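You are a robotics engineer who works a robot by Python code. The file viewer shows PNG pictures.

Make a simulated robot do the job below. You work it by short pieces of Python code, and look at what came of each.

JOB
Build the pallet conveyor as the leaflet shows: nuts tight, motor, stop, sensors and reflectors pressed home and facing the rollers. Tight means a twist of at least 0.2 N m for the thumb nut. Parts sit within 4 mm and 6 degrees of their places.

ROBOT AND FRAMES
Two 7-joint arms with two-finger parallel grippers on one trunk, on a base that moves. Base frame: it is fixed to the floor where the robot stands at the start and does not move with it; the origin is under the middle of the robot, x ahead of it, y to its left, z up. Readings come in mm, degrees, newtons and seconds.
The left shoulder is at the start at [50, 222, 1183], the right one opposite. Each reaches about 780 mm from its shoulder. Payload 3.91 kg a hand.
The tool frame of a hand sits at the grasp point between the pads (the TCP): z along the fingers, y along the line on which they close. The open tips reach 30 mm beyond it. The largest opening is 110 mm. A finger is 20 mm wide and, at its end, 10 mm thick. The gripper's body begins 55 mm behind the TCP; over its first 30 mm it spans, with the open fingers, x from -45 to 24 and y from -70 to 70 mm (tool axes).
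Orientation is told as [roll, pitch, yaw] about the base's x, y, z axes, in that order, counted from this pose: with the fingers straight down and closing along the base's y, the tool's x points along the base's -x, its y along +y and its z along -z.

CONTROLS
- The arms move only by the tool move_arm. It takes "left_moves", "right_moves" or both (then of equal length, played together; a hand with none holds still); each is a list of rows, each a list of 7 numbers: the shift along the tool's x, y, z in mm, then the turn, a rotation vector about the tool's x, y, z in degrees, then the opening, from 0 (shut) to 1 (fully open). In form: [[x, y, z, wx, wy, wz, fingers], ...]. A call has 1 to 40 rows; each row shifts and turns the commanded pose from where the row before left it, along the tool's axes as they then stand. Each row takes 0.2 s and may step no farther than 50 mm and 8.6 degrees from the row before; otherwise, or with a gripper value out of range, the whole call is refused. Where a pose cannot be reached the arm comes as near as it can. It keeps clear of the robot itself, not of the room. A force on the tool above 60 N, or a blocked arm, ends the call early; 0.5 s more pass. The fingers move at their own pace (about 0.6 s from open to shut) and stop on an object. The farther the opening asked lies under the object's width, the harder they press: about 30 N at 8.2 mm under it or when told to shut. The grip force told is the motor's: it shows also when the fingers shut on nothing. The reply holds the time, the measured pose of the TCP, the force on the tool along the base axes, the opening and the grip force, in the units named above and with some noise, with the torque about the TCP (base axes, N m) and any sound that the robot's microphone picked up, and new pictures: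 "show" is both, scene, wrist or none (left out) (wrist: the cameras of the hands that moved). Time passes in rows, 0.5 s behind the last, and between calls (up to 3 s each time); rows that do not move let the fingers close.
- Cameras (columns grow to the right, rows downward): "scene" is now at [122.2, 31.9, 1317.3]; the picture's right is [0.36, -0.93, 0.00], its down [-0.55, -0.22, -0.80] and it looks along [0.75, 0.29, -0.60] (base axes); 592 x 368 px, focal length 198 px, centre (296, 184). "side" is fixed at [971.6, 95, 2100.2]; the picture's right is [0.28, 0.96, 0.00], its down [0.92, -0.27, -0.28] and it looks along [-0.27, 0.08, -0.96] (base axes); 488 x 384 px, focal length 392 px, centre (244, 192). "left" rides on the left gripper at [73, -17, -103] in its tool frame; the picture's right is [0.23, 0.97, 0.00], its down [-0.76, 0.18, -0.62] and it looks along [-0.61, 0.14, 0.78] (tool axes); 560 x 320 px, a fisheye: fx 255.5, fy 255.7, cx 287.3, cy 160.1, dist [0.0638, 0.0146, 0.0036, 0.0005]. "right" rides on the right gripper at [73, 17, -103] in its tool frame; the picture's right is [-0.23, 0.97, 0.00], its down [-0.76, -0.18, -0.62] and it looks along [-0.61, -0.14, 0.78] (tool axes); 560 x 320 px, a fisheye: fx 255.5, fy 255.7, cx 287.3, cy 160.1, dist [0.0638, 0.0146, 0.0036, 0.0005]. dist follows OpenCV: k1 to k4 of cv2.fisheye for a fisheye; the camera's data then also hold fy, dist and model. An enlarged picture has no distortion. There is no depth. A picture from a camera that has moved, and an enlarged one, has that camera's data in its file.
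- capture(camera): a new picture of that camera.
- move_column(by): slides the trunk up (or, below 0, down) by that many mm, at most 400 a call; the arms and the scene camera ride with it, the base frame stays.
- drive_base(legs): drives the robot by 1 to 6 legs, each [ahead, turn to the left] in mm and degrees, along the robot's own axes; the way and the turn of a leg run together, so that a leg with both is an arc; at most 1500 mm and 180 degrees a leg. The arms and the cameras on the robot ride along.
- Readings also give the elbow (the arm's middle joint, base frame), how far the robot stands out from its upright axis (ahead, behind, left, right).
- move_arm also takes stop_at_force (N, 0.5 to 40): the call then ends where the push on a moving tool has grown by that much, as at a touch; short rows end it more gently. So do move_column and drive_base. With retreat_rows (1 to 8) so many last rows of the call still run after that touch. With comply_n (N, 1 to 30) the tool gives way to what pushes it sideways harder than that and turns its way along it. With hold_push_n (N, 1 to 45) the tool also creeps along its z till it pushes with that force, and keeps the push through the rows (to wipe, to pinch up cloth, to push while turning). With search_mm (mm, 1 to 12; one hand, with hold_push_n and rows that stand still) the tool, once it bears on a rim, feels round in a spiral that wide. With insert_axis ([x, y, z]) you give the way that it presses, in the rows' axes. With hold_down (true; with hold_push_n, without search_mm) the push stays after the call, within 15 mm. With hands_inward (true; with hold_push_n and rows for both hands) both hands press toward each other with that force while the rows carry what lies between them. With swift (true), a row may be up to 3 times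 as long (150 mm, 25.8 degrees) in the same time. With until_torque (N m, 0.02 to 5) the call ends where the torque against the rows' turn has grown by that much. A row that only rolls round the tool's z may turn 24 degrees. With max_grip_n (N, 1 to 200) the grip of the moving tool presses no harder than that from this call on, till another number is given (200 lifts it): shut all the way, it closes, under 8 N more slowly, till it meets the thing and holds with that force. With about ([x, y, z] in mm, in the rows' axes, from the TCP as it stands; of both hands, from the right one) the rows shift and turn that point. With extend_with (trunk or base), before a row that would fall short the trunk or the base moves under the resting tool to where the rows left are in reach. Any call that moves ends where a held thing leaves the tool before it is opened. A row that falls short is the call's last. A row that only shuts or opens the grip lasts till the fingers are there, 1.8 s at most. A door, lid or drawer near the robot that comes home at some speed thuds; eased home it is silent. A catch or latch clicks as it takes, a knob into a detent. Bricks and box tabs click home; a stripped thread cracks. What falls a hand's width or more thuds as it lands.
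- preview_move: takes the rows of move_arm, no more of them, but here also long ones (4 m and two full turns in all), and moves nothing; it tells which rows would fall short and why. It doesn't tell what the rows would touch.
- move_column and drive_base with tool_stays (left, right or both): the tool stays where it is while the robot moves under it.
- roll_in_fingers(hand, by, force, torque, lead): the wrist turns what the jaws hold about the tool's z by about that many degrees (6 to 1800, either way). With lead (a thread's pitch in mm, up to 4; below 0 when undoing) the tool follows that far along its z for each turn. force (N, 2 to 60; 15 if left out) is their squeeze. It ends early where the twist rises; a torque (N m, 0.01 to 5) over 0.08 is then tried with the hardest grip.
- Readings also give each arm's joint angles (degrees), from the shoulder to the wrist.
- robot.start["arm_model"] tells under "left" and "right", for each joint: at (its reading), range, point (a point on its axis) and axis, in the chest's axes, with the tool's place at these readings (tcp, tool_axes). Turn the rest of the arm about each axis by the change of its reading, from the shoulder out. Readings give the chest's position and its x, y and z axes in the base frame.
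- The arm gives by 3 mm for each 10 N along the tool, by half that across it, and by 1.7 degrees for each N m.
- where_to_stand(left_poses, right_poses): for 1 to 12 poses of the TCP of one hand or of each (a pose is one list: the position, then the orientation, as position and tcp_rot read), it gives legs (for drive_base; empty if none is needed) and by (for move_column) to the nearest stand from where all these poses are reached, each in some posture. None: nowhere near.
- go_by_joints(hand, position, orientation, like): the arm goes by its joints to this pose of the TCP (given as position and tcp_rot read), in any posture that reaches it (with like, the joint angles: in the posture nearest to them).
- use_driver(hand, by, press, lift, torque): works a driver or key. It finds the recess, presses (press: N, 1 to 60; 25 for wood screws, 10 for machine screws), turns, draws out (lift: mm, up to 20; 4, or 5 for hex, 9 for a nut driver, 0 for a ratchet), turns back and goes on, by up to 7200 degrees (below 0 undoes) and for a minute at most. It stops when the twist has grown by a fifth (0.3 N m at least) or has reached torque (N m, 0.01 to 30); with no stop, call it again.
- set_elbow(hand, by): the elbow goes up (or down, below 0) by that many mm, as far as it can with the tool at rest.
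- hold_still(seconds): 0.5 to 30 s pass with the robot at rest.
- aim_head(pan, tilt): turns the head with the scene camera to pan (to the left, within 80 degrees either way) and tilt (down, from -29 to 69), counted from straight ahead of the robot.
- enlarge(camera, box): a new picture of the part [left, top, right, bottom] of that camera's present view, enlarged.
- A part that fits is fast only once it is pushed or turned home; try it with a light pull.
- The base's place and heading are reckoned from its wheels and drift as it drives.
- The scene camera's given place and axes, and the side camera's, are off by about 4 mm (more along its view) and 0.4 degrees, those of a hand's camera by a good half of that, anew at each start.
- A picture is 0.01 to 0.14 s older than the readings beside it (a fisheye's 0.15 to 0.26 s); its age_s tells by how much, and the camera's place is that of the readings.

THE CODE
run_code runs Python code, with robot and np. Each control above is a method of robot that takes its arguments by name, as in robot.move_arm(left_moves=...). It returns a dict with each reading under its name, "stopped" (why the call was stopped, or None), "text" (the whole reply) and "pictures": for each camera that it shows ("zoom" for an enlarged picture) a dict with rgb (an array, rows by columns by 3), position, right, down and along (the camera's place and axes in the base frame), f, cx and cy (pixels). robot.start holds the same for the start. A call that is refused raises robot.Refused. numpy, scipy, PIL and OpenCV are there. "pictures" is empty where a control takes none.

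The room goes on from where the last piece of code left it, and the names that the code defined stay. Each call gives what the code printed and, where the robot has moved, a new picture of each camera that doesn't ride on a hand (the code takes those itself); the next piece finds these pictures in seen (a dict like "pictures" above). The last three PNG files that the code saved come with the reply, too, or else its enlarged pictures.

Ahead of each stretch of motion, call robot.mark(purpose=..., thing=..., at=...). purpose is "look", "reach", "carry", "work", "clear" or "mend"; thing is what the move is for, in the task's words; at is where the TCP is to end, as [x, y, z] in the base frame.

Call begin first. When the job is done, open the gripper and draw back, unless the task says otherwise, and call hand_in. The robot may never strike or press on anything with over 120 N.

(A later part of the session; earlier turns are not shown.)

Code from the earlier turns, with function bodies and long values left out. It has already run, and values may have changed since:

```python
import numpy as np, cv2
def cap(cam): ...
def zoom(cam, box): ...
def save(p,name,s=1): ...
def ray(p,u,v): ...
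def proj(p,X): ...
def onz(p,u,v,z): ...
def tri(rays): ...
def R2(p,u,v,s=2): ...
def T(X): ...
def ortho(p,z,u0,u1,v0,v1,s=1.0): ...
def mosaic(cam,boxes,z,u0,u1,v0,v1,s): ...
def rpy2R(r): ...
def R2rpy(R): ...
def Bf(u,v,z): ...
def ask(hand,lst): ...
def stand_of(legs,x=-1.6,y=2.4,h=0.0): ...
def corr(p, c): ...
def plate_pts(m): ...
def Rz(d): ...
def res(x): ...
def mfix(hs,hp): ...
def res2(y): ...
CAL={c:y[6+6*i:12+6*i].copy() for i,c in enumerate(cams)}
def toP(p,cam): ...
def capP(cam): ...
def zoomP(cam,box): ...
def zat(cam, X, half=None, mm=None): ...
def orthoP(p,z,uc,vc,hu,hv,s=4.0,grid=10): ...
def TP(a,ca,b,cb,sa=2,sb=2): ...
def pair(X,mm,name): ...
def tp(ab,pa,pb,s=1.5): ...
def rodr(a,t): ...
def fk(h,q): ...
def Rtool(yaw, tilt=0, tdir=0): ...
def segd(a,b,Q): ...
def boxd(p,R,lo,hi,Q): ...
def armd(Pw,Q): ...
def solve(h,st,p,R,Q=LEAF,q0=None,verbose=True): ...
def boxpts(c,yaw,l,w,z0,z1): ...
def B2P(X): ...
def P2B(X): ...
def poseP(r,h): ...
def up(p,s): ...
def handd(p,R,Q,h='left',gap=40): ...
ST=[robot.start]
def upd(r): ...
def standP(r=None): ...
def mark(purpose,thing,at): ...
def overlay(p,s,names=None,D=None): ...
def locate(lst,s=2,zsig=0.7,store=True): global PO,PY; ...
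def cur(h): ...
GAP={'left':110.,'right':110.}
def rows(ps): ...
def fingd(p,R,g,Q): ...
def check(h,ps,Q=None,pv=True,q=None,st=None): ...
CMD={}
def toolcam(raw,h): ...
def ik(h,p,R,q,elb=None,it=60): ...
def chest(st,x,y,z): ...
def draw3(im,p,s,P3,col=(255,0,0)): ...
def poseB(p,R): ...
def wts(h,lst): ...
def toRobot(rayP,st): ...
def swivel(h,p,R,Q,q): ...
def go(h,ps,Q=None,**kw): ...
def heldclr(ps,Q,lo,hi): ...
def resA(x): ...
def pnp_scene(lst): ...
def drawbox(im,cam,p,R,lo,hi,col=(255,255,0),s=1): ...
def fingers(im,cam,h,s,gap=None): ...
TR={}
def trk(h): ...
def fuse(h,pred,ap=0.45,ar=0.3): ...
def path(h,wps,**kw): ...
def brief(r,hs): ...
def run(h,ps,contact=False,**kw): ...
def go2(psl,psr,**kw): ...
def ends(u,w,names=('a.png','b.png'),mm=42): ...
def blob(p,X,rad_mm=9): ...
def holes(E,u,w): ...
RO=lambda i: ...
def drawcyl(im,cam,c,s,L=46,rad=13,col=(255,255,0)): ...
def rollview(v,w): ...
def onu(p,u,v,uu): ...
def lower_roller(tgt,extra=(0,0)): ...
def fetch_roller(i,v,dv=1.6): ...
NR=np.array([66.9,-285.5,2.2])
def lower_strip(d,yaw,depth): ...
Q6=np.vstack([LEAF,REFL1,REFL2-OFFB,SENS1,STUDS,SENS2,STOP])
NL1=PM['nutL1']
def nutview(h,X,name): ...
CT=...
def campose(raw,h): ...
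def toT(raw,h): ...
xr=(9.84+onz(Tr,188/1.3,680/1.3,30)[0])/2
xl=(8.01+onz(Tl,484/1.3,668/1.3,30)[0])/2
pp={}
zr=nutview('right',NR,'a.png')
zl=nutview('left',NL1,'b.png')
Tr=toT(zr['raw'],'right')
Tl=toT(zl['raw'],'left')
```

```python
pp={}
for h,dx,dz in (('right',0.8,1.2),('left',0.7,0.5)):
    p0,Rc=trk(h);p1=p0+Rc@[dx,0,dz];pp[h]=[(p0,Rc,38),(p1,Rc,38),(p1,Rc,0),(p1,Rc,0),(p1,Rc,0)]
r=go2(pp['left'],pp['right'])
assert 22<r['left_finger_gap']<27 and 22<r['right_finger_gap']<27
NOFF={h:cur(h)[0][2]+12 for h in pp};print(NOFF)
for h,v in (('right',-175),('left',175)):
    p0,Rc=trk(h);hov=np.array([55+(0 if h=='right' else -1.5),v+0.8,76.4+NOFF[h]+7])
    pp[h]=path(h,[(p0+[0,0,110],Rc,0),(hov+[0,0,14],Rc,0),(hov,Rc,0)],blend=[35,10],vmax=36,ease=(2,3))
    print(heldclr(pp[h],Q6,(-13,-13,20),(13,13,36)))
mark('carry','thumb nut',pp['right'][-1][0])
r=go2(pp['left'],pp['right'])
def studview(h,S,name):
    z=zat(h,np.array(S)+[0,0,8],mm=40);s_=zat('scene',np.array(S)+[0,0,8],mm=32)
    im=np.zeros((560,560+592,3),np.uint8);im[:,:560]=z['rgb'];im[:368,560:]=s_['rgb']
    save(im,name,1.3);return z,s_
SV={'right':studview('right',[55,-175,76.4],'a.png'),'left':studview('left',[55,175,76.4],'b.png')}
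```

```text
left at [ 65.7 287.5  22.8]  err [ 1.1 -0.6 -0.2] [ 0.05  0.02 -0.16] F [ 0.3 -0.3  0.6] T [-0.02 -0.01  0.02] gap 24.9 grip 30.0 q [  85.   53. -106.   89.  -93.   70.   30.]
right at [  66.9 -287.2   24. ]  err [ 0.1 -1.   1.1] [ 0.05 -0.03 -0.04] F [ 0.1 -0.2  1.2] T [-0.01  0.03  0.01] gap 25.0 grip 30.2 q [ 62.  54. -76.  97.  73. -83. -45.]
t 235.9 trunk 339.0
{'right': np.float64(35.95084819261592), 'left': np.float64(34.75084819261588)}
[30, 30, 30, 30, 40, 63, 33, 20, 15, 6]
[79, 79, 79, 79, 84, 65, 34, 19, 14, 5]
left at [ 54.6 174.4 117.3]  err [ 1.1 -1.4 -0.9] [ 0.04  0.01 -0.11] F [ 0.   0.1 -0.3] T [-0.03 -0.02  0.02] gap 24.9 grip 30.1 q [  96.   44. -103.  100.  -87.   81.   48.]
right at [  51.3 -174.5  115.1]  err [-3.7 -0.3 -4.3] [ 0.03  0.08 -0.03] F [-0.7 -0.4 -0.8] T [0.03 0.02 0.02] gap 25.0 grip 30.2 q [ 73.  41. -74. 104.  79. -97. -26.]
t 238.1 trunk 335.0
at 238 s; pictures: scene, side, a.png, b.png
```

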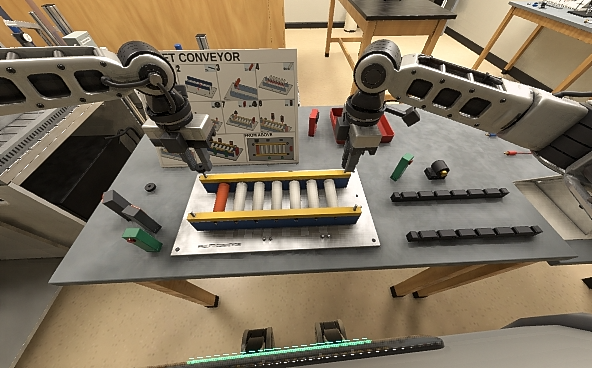

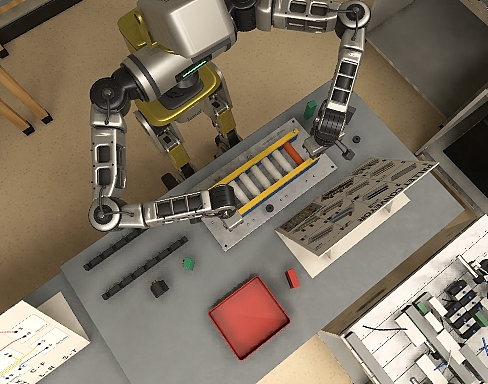

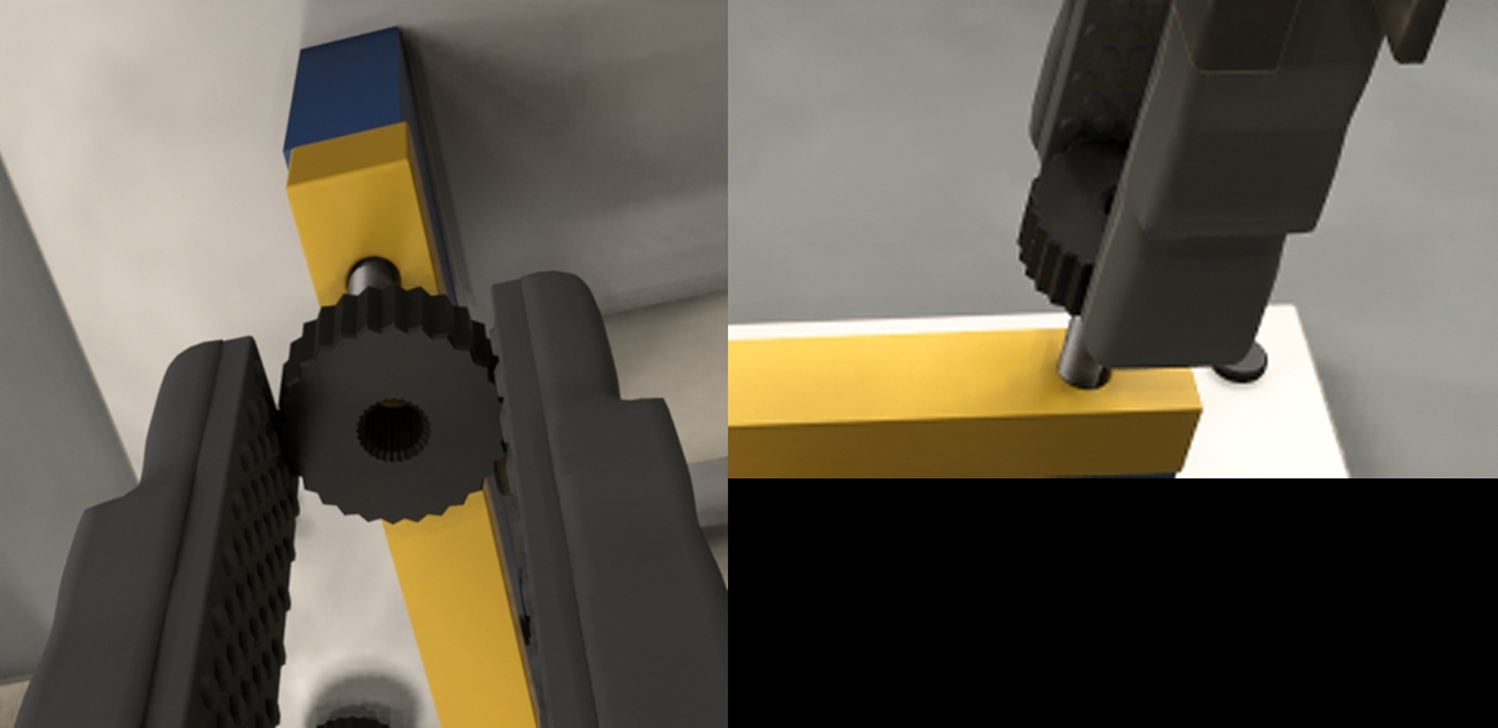

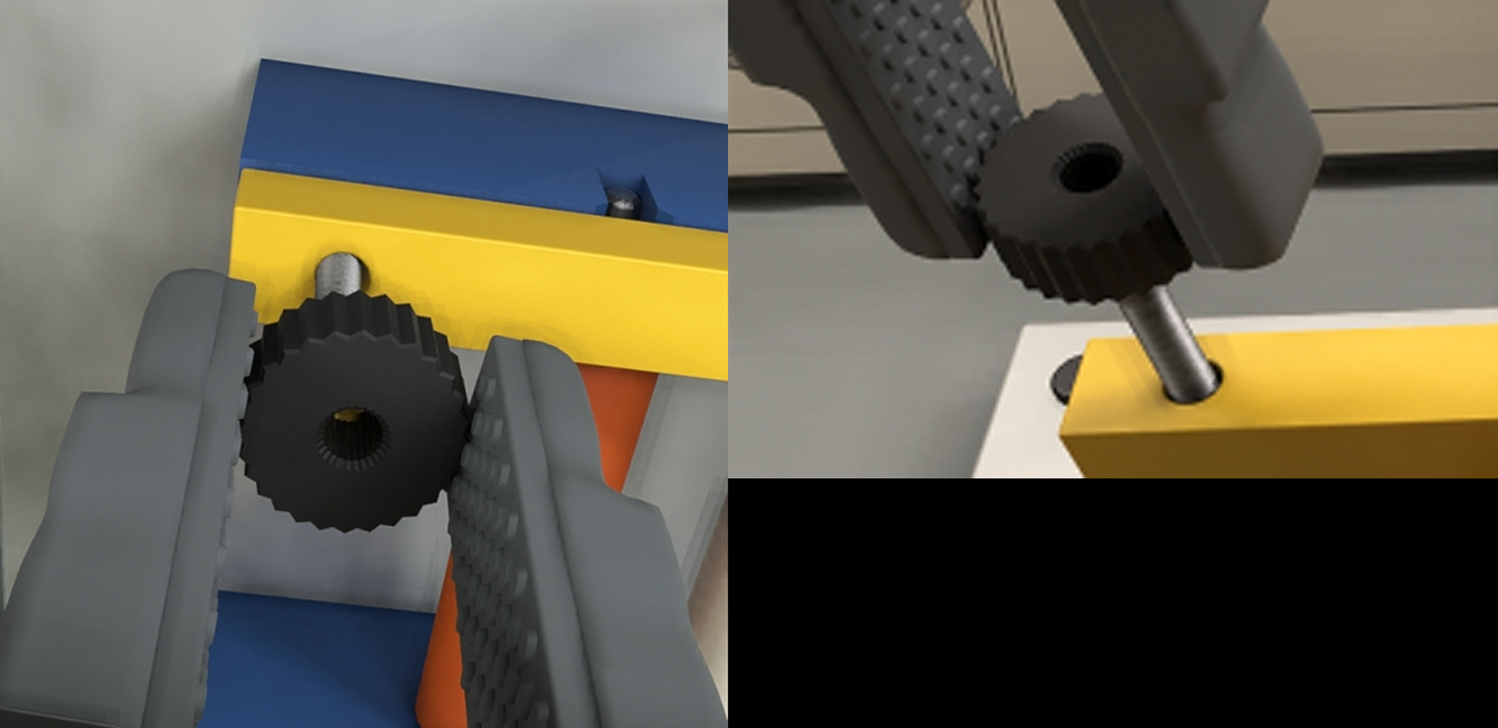

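```python
r=upd(robot.hold_still(seconds=0.5));brief(r,['left','right'])
SV={'right':studview('right',[55,-175,76.4],'a.png'),'left':studview('left',[55,175,76.4],'b.png')}
for h in SV: print(campose(SV[h][0]['raw'],h)[0])
```

```text
left at [ 54.5 174.8 117.3]  err [ 1.  -1.  -0.9] [ 0.04  0.01 -0.11] F [-0.2  0.2  0.1] T [-0.   -0.01 -0.02] gap 24.9 grip 30.0 q [  96.   44. -103.  100.  -87.   81.   48.]
right at [  51.3 -174.4  115.1]  err [-3.7 -0.2 -4.3] [ 0.03 -0.02 -0.03] F [-0.3  0.9  1.3] T [ 0.01 -0.03 -0.01] gap 25.0 grip 30.1 q [ 73.  41. -74. 104.  79. -97. -26.]
t 238.6 trunk 335.0
[  52.29 -174.13  115.32]
[ 55.44 176.28 117.32]
at 239 s; pictures: scene, side, a.png, b.png
```

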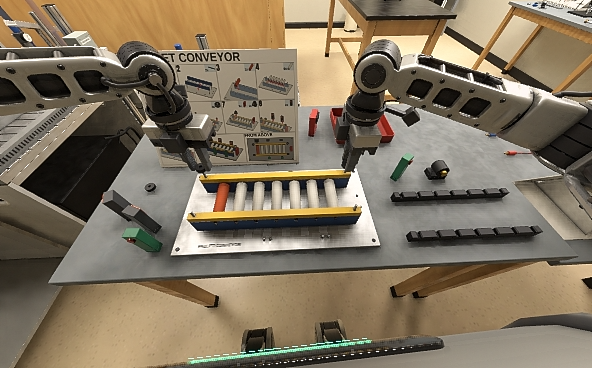

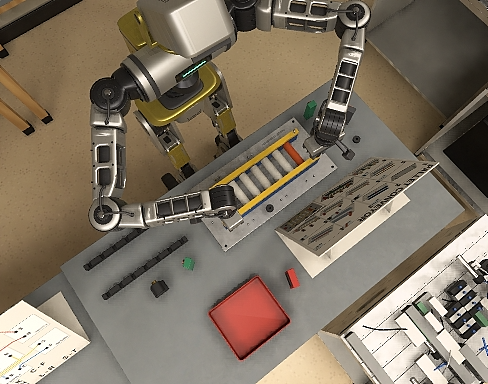

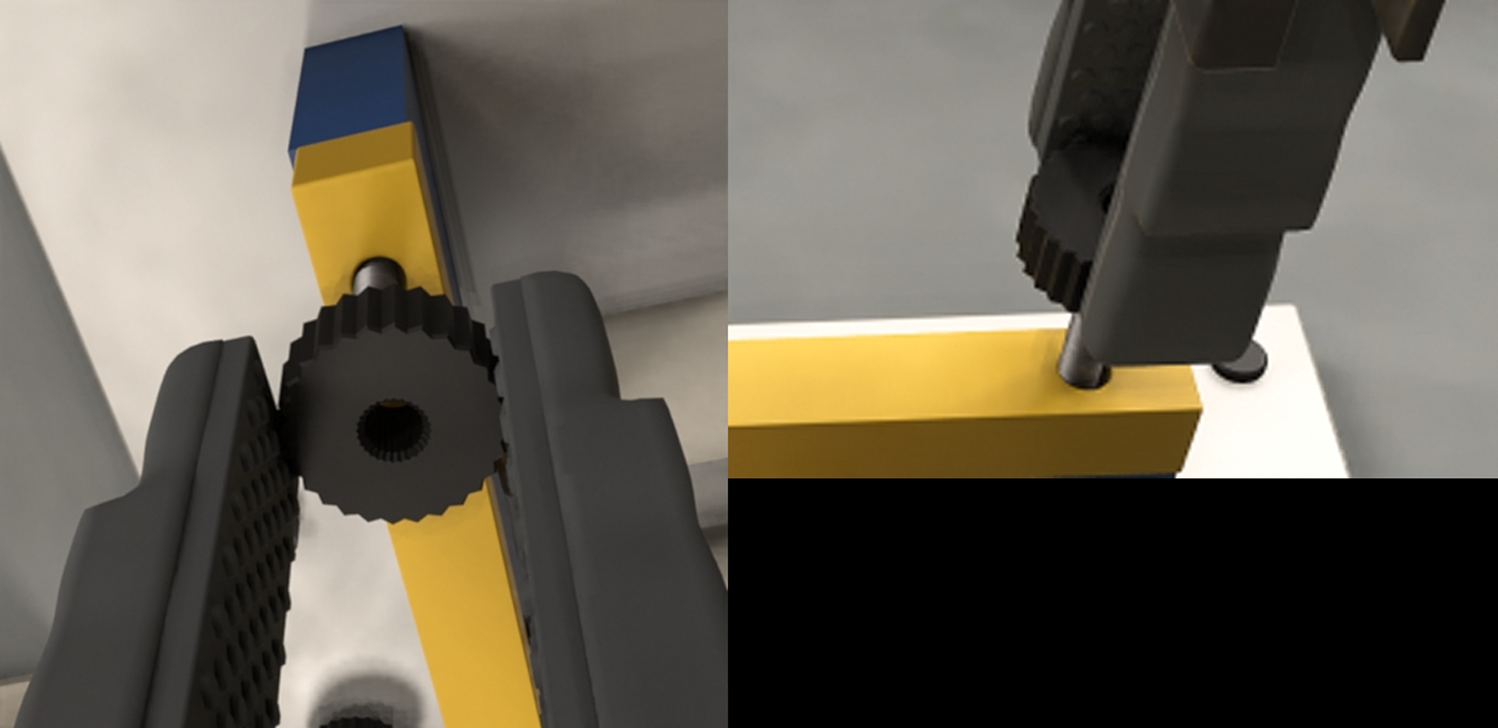

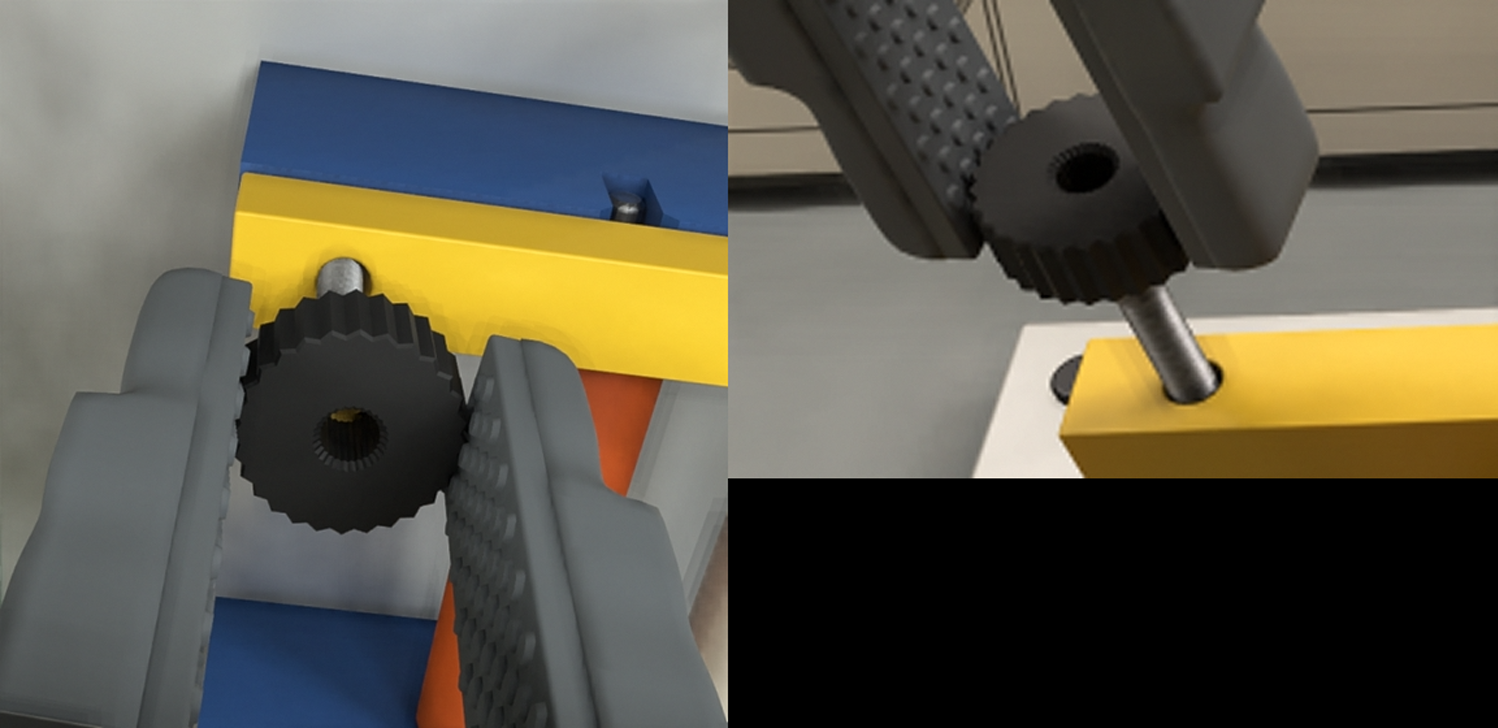

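```python
def studerr(h,S,nut_px,stud_px,sc_nut=None,sc_stud=None):
    z,s_=SV[h];T_=toT(z['raw'],h);m,Rm_=cur(h);zn=NOFF[h]-14.2
    n=onz(T_,nut_px[0]/1.3,nut_px[1]/1.3,zn);s=onz(T_,stud_px[0]/1.3,stud_px[1]/1.3,m[2]-59)
    d=(Rm_@np.r_[(s-n)[:2],0])[:2];print(h,'nut',n,'stud',s,'move by',d,'reading then',m[:2]+d)
    if sc_nut:
        N=onz(s_,sc_nut[0]/1.3-560,sc_nut[1]/1.3,m[2]-zn);B=onz(s_,sc_stud[0]/1.3-560,sc_stud[1]/1.3,59);print('  scene nut',N,'stud',B,'move by',(np.array(S)-N[:2]))
    return d
dr=studerr('right',[55,-175],(393,429),(379,281),(1134,199),(1085,368))
dl=studerr('left',[55,175],(350,439),(344,281),(1084,166),(1192,381))
```

```text
right nut [-0.76  0.06 21.75] stud [ 0.89 -1.35 56.05] move by [ 1.41 -1.65] reading then [  52.72 -176.07]
  scene nut [  54.02 -175.23   93.3 ] stud [  54.58 -175.63   59.  ] move by [0.98 0.23]
left nut [-0.82 -0.01 20.55] stud [-0.35 -1.14 58.25] move by [0.57 1.08] reading then [ 55.09 175.85]
  scene nut [ 56.09 174.31  96.7 ] stud [ 54.38 174.73  59.  ] move by [-1.09  0.69]
at 239 s; pictures: none, as the robot has not moved
```

```python
def seat_nut(h,d):
    p0,Rc=trk(h);m=cur(h)[0];D=m[2]-(76.4+NOFF[h])
    p1=p0+[d[0],d[1],0]
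    ps=[(p0,Rc,0),(p1+[0,0,-min(1,D-2)],Rc,0)]+[(p1+[0,0,-x],Rc,0) for x in np.arange(max(2,D-2),D+7.1,1.5)]
    mark('work','thumb nut',m+[d[0],d[1],-D])
    r=run(h,ps,stop_at_force=4,contact=True);print('nut bottom at',cur(h)[0][2]-NOFF[h]);return r
r=seat_nut('right',(1.5,-1.0))
SV['right']=studview('right',[55,-175,72],'a.png')
```

```text
right at [  55.5 -176.   111.9]  err [ 2.8 -0.5  6.3] [ 0.12  0.16 -0.12] F [-1.8  0.6  0.4] T [-0.02  0.06  0.  ] gap 25.0 grip 30.3 q [ 73.  40. -74. 103.  79. -97. -27.]
t 240.7 trunk 335.0 stopped in row 7 (right hand): the force on the tool changed by as much as was asked; the commanded pose now lies on the row's line, as far along as the tool got
nut bottom at 75.89999999999998
at 241 s; pictures: scene, side, a.png
```

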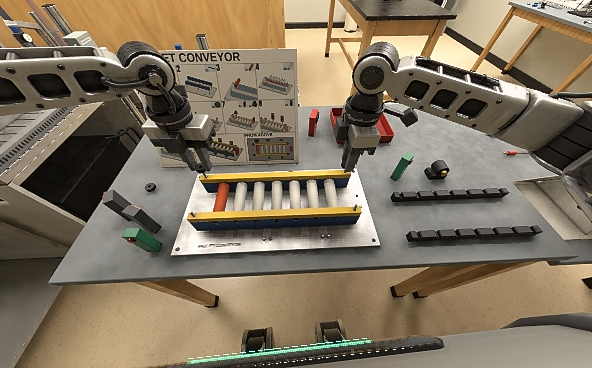

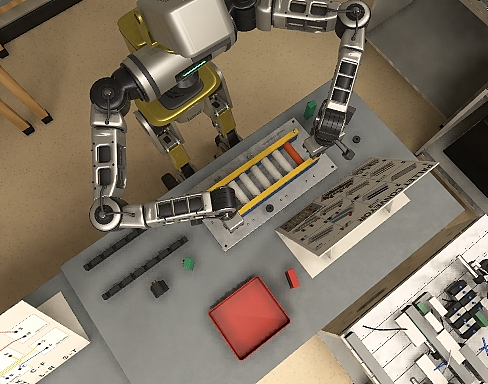

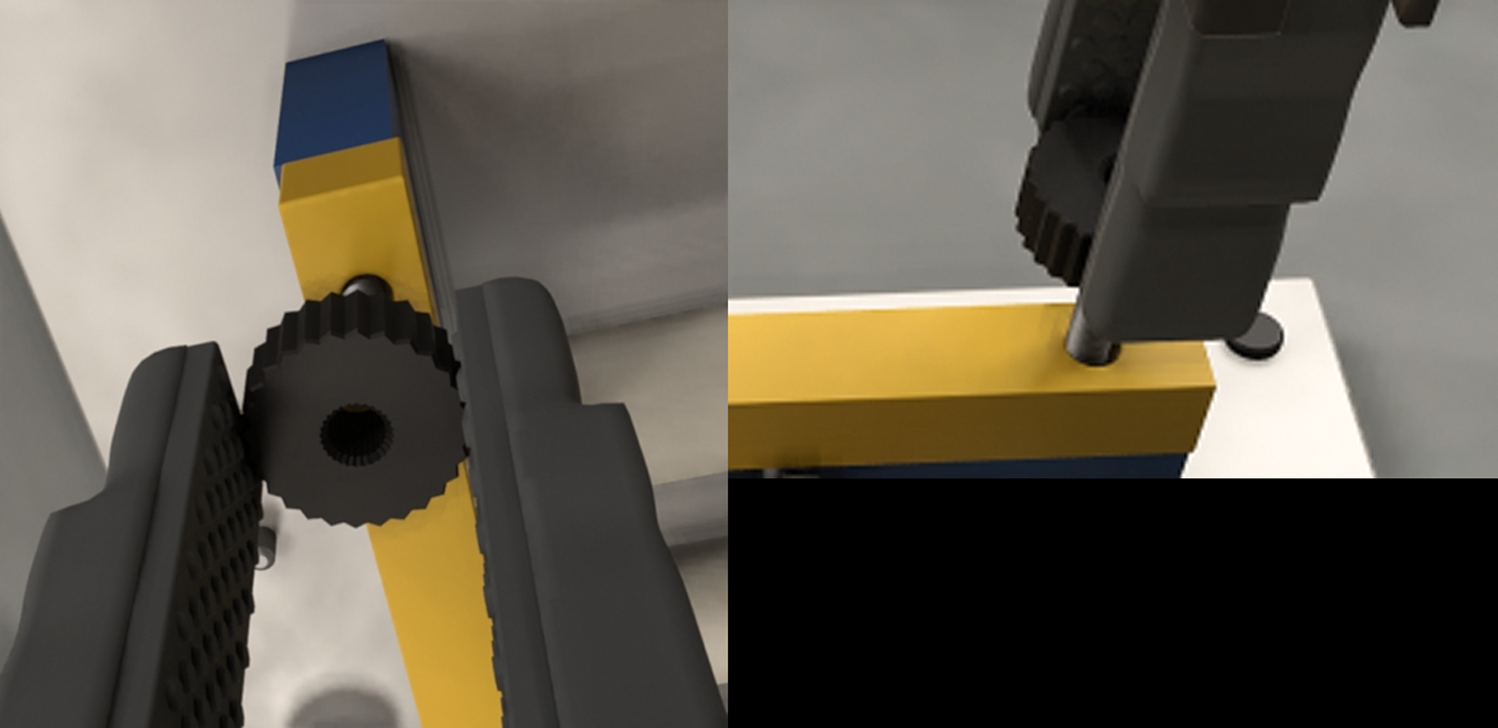

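```python
dr=studerr('right',[55,-175],(356,434),(368,298))
p0,Rc=trk('right');p1=p0+[dr[0],dr[1]*.5,0]
r=run('right',[(p0,Rc,0),(p1,Rc,0)],contact=True)
r=run('right',[(p1,Rc,0)]*4,hold_push_n=5,search_mm=2.5);print('nut bottom at',cur('right')[0][2]-NOFF['right'])
SV['right']=studview('right',[55,-175,72],'a.png')
```

```text
right nut [-0.8   0.08 21.75] stud [ 0.11  1.96 52.85] move by [-1.88 -0.9 ] reading then [  53.66 -176.87]
right at [  55.5 -176.   112.1]  err [1.9 0.5 0.2] [ 0.09  0.01 -0.08] F [-0.4 -0.2  0.5] T [-0.02 -0.02 -0.01] gap 25.0 grip 30.2 q [ 73.  40. -74. 103.  79. -97. -27.]
t 240.9 trunk 335.0
right at [  54.2 -175.    97.7]  err [  0.6   1.5 -14.2] [-0.01 -0.29  1.12] F [-3.4 -1.9  5.4] T [ 0.01 -0.08  0.01] gap 25.0 grip 29.9 q [ 71.  40. -74. 103.  76. -96. -28.]
t 258.9 trunk 336.0 the right tool went since the first touch: [-0.1, 0.0, -0.7]
nut bottom at 61.69999999999993
at 259 s; pictures: scene, side, a.png
```

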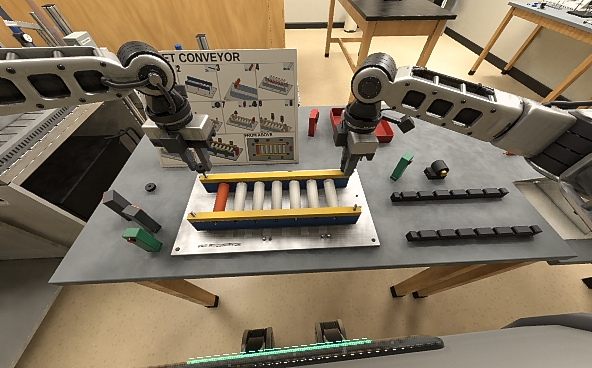

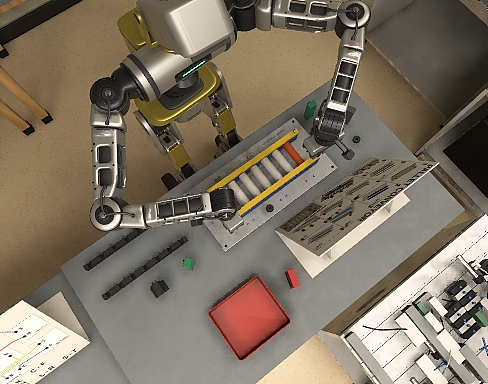

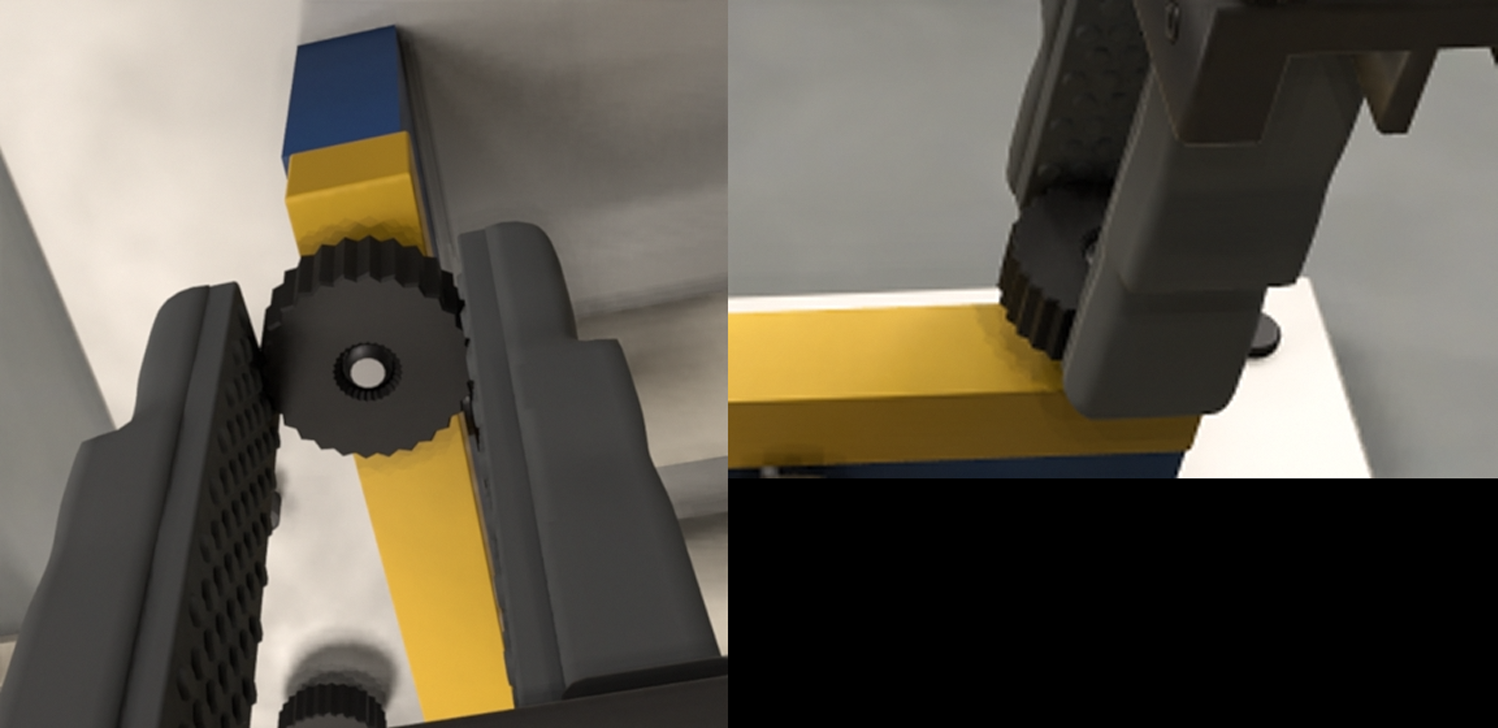

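```python
mark('work','thumb nut',cur('right')[0]+[0,0,-3])
r=upd(robot.roll_in_fingers(hand='right',by=1800,lead=1.0,torque=0.3));CMD.pop('right');TR['right']=cur('right');brief(r,['right']);print(R2rpy(cur('right')[1]))
SV['right']=studview('right',[55,-175,66],'a.png')
```

```text
right at [  53.2 -174.9   93.1]  F [0.2 0.8 1. ] T [ 0.01  0.02 -0.03] gap 39.1 grip 0.0 q [  49.   30.  -45.  103.   57. -115.  144.]
t 325.2 trunk 334.0 fingers rolled: 1260.0 strokes: 8
[ -0.1   -0.1  -89.68]
at 325 s; pictures: scene, side, a.png
```

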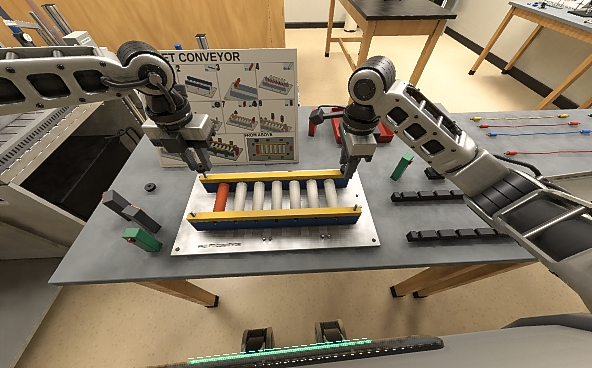

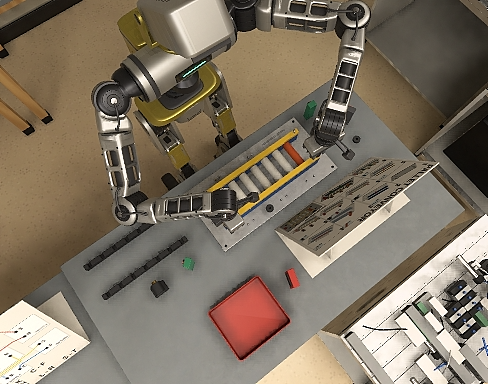

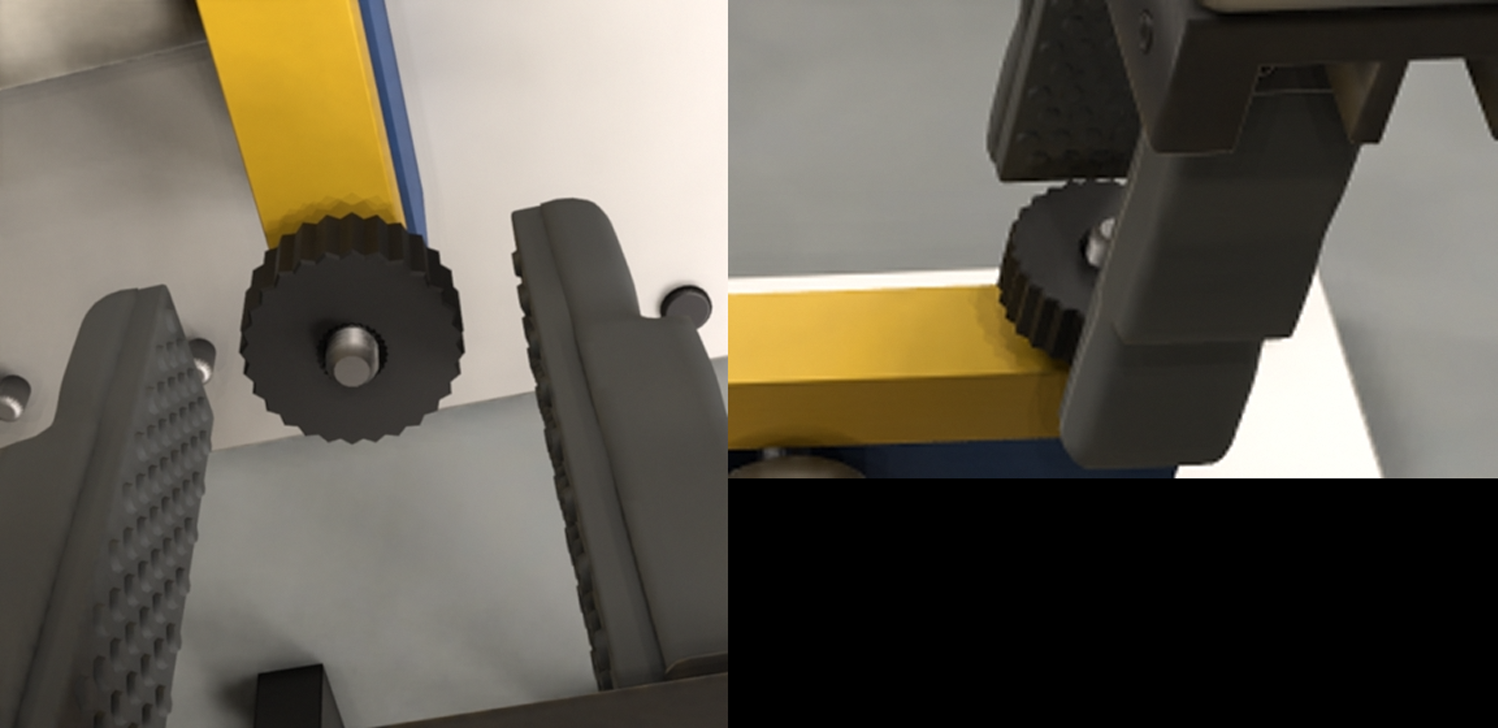

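```python
print([ (k,v) for k,v in r.items() if k not in ('text','pictures') and not k.startswith(('left_','right_','chest'))])
print(r['text'][-200:])
z,s_=SV['right'];T_=toT(z['raw'],'right')
def height_from(T_,top_px,tip_px,zs):
    s=onz(T_,tip_px[0]/1.3,tip_px[1]/1.3,zs);o,d=ray(T_,top_px[0]/1.3,top_px[1]/1.3)
    t=((s[:2]-o[:2])@d[:2])/(d[:2]@d[:2]);return s,76.4-((o+d*t)[2]-zs)
print(height_from(T_,(353,351),(353,372),cur('right')[0][2]-76.4))
```

```text
[('stopped', None), ('time', 325.2), ('trunk travel left (down, up)', [-440.0, 42.0]), ('robot x, y, heading', [260.3, 97.1, 26.2]), ('stands out', [555.0, 293.0, 480.0, 429.0]), ('head pan, tilt', [-5.0, 52.0]), ('stops so far', 1), ('fingers rolled', 1260.0), ('strokes', 8)]
429.0]
chest position: [253.7, 93.6, 1197.4]
chest axes: [[0.8957, 0.4446, 0.0], [-0.4446, 0.8957, 0.0], [0.0, 0.0, 1.0]]
head pan, tilt: [-5.0, 52.0]
stops so far: 1
fingers rolled: 1260.0
strokes: 8
(array([ 0.84,  0.05, 16.65]), np.float64(71.8523592768691))
at 325 s; pictures: none, as the robot has not moved
```

```python
def roll(h,by=720,torque=0.3,**kw):
    r=upd(robot.roll_in_fingers(hand=h,by=by,lead=1.0,torque=torque,**kw));CMD.pop(h,None);TR[h]=cur(h);GAP[h]=r[h+'_finger_gap'];brief(r,[h]);print(R2rpy(cur(h)[1]),r['stopped']);return r
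r=roll('right')
SV['right']=studview('right',[55,-175,66],'a.png')
```

```text
right at [  54.7 -173.4   92.5]  F [-0.2 -0.4 -0.2] T [ 0.01 -0.01 -0.01] gap 39.4 grip 0.1 q [  60.   37.  -62.  103.   69. -104.  -15.]
t 355.6 trunk 334.0 fingers rolled: 183.0 strokes: 4 stopped: it turns too hard, or the strokes slip, at about 0.25 N m
[ 0.1   0.4  75.22] it turns too hard, or the strokes slip, at about 0.25 N m
at 356 s; pictures: scene, side, a.png
```

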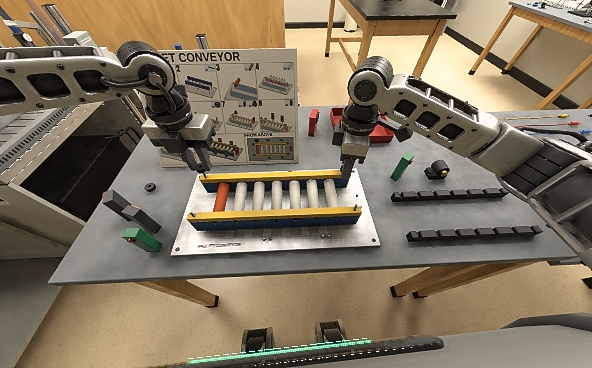

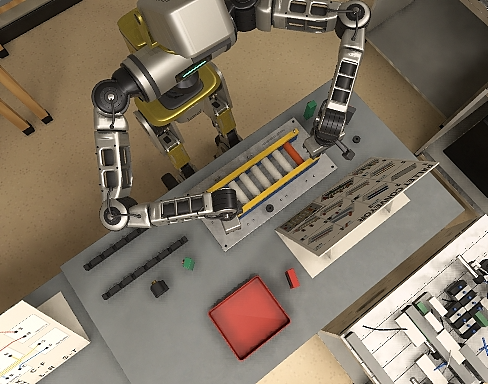

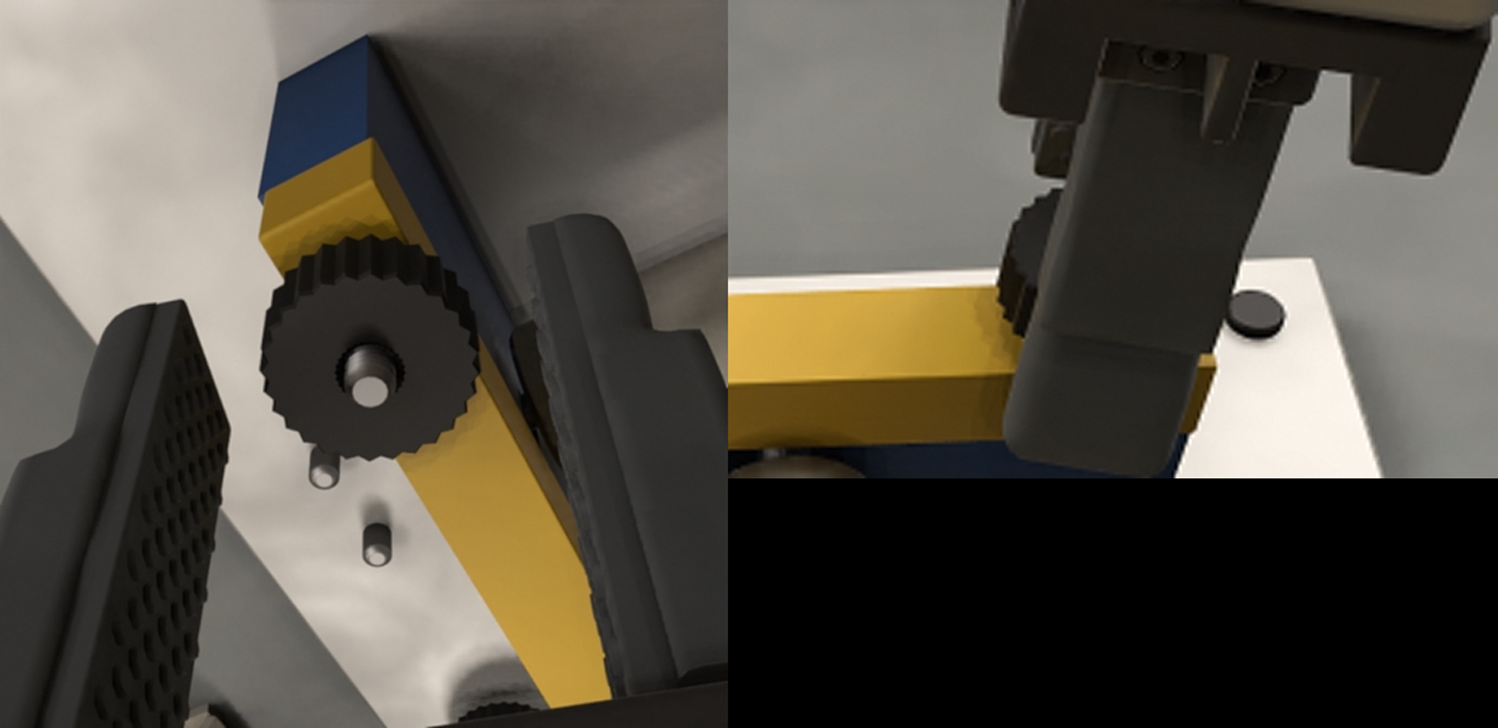

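```python
def nut_in_tool(h,px,S):
    z=SV[h][0];T_=toT(z['raw'],h);return onz(T_,px[0]/1.3,px[1]/1.3,cur(h)[0][2]-76.4)
s=nut_in_tool('right',(370,391),None);print(s)
def final_twist(h,s=(0,0),tq=0.33,n=10,step=2.5):
    p0,Rc=cur(h);g=ST[0][h+'_finger_gap']/110
    rw=[[float(s[0]),float(s[1]),0,0,0,0,g],[0,0,0,0,0,0,0]]
    r=upd(robot.move_arm(**{h+'_moves':rw}));brief(r,[h])
    r=upd(robot.move_arm(**{h+'_moves':[[0,0,0,0,0,step,0]]*n},until_torque=tq));brief(r,[h]);print('yaw',R2rpy(Rc)[2],'->',R2rpy(cur(h)[1])[2])
    TR[h]=cur(h);GAP[h]=0;return r
r=final_twist('right',s[:2]*0.7)
r=upd(robot.hold_still(seconds=0.5));brief(r,['right'])
SV['right']=studview('right',[55,-175,66],'a.png')
```

```text
[ 0.39  0.04 16.05]
right at [  54.6 -173.4   92.7]  F [-0.2  0.3 -0.1] T [-0.02  0.01 -0.02] gap 24.7 grip 29.5 q [  62.   37.  -63.  103.   70. -103.  -15.]
t 356.3 trunk 335.0
right at [  54.6 -173.4   92.6]  F [ 0.7  0.3 -0.1] T [0.03 0.03 0.33] gap 24.7 grip 30.3 q [  62.   38.  -64.  103.   70. -103.   10.]
t 359.8 trunk 334.0
yaw 75.2237180843437 -> 50.62371808434371
right at [  54.6 -173.4   92.6]  F [ 1.3 -0.   0.4] T [-0.01 -0.03  0.12] gap 24.7 grip 30.5 q [  62.   38.  -64.  103.   70. -103.   10.]
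t 360.3 trunk 334.0
at 360 s; pictures: scene, side, a.png
```

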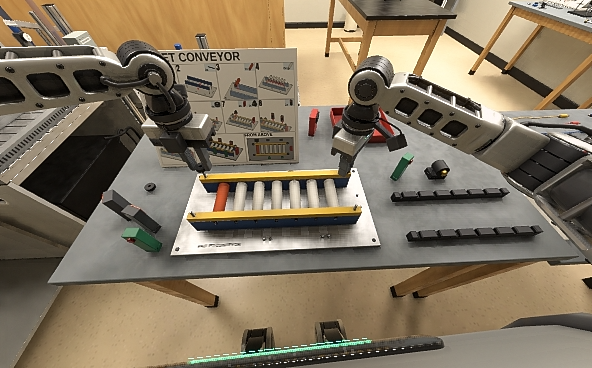

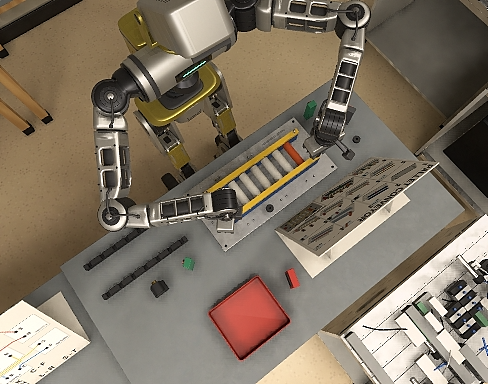

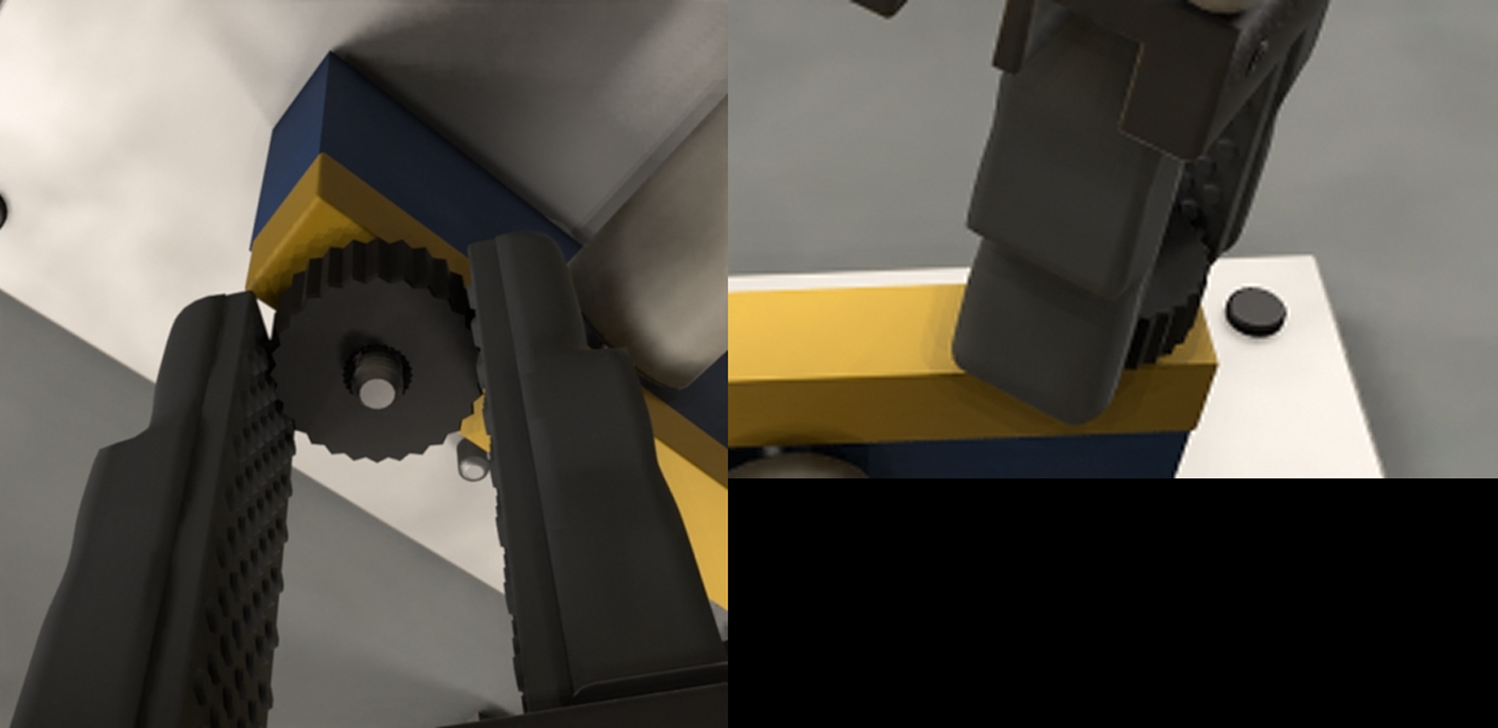

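```python
def slide_nut(h,target):
    p0,Rc=trk(h);m=cur(h)[0];d=np.r_[np.array(target)-p0[:2],0];D=m[2]-(76.4+NOFF[h]);print('corr',d,D)
    p1=p0+d
    ps=[(p0,Rc,0),(p1+[0,0,-max(0,D-5)],Rc,0)]+[(p1+[0,0,-D-x],Rc,0) for x in (-3,-1.5,0,1.5,3,6,9,12,14,16,17.5)]
    mark('work','thumb nut',m+d+[0,0,-D-14])
    r=run(h,ps,stop_at_force=6,contact=True);b=cur(h)[0][2]-NOFF[h];print('nut bottom at',b);return b
p0,Rc=trk('right');mark('clear','thumb nut',p0)
r=run('right',[(p0,Rc,0),(p0,Rc,38)])
b=slide_nut('left',(54.3,175.7))
SV['left']=studview('left',[55,175,70],'a.png')
```

```text
right at [  54.7 -173.5   92.6]  err [ 0.1 -0.1  0. ] [-0.06 -0.08 -0.7 ] F [0.2 0.1 0. ] T [-0.01 -0.03 -0.02] gap 38.7 grip 0.0 q [  62.   38.  -64.  103.   70. -103.   11.]
t 360.9 trunk 334.0
corr [0.32 0.53 0.  ] 6.9000000000000625
left at [ 55.2 176.4  96.8]  err [0.9 0.7 3.4] [-0.07  0.02 -0.08] F [0.5 0.7 0.2] T [-0.08 -0.01  0.02] gap 24.5 grip 29.6 q [  94.   43. -104.  100.  -89.   79.   48.]
t 364.1 trunk 335.0 stopped in row 12 (left hand): the force on the tool changed by as much as was asked; the commanded pose now lies on the row's line, as far along as the tool got
nut bottom at 62.0
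at 364 s; pictures: scene, side, a.png
```

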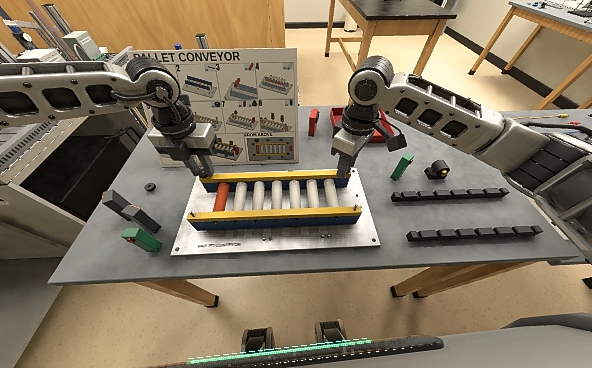

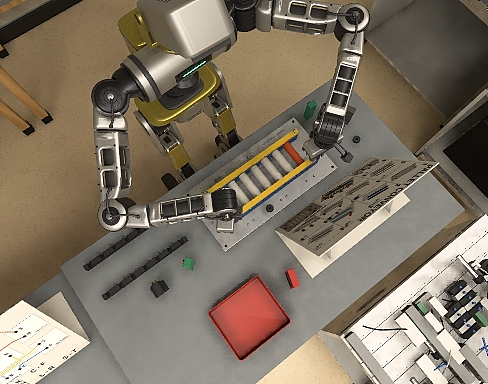

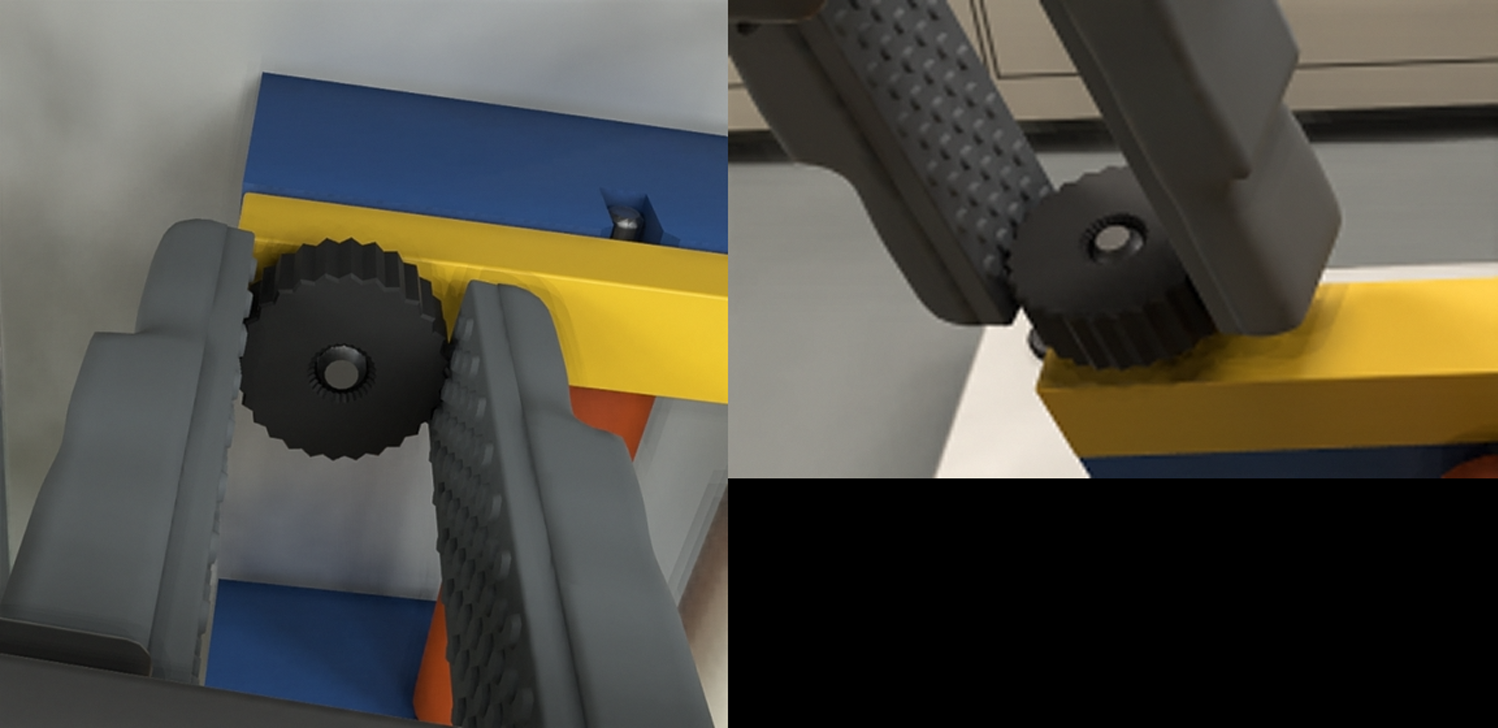

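```python
def spin(h,by=1800):
    mark('work','thumb nut',cur(h)[0]+[0,0,-3])
    r=upd(robot.roll_in_fingers(hand=h,by=by,lead=1.0));CMD.pop(h,None);TR[h]=cur(h);GAP[h]=r[h+'_finger_gap'];brief(r,[h]);print(R2rpy(cur(h)[1]));return r
r=spin('left')
SV['left']=studview('left',[55,175,66],'a.png')
```

```text
left at [ 54.1 176.4  92.8]  F [0.5 0.1 0.2] T [ 0.02 -0.03  0.  ] gap 38.9 grip 0.1 q [  75.   45.  -79.  101. -101.   91. -153.]
t 430.3 trunk 335.0 fingers rolled: 1280.0 strokes: 8
[ -0.4   -0.6  -25.58]
at 430 s; pictures: scene, side, a.png
```

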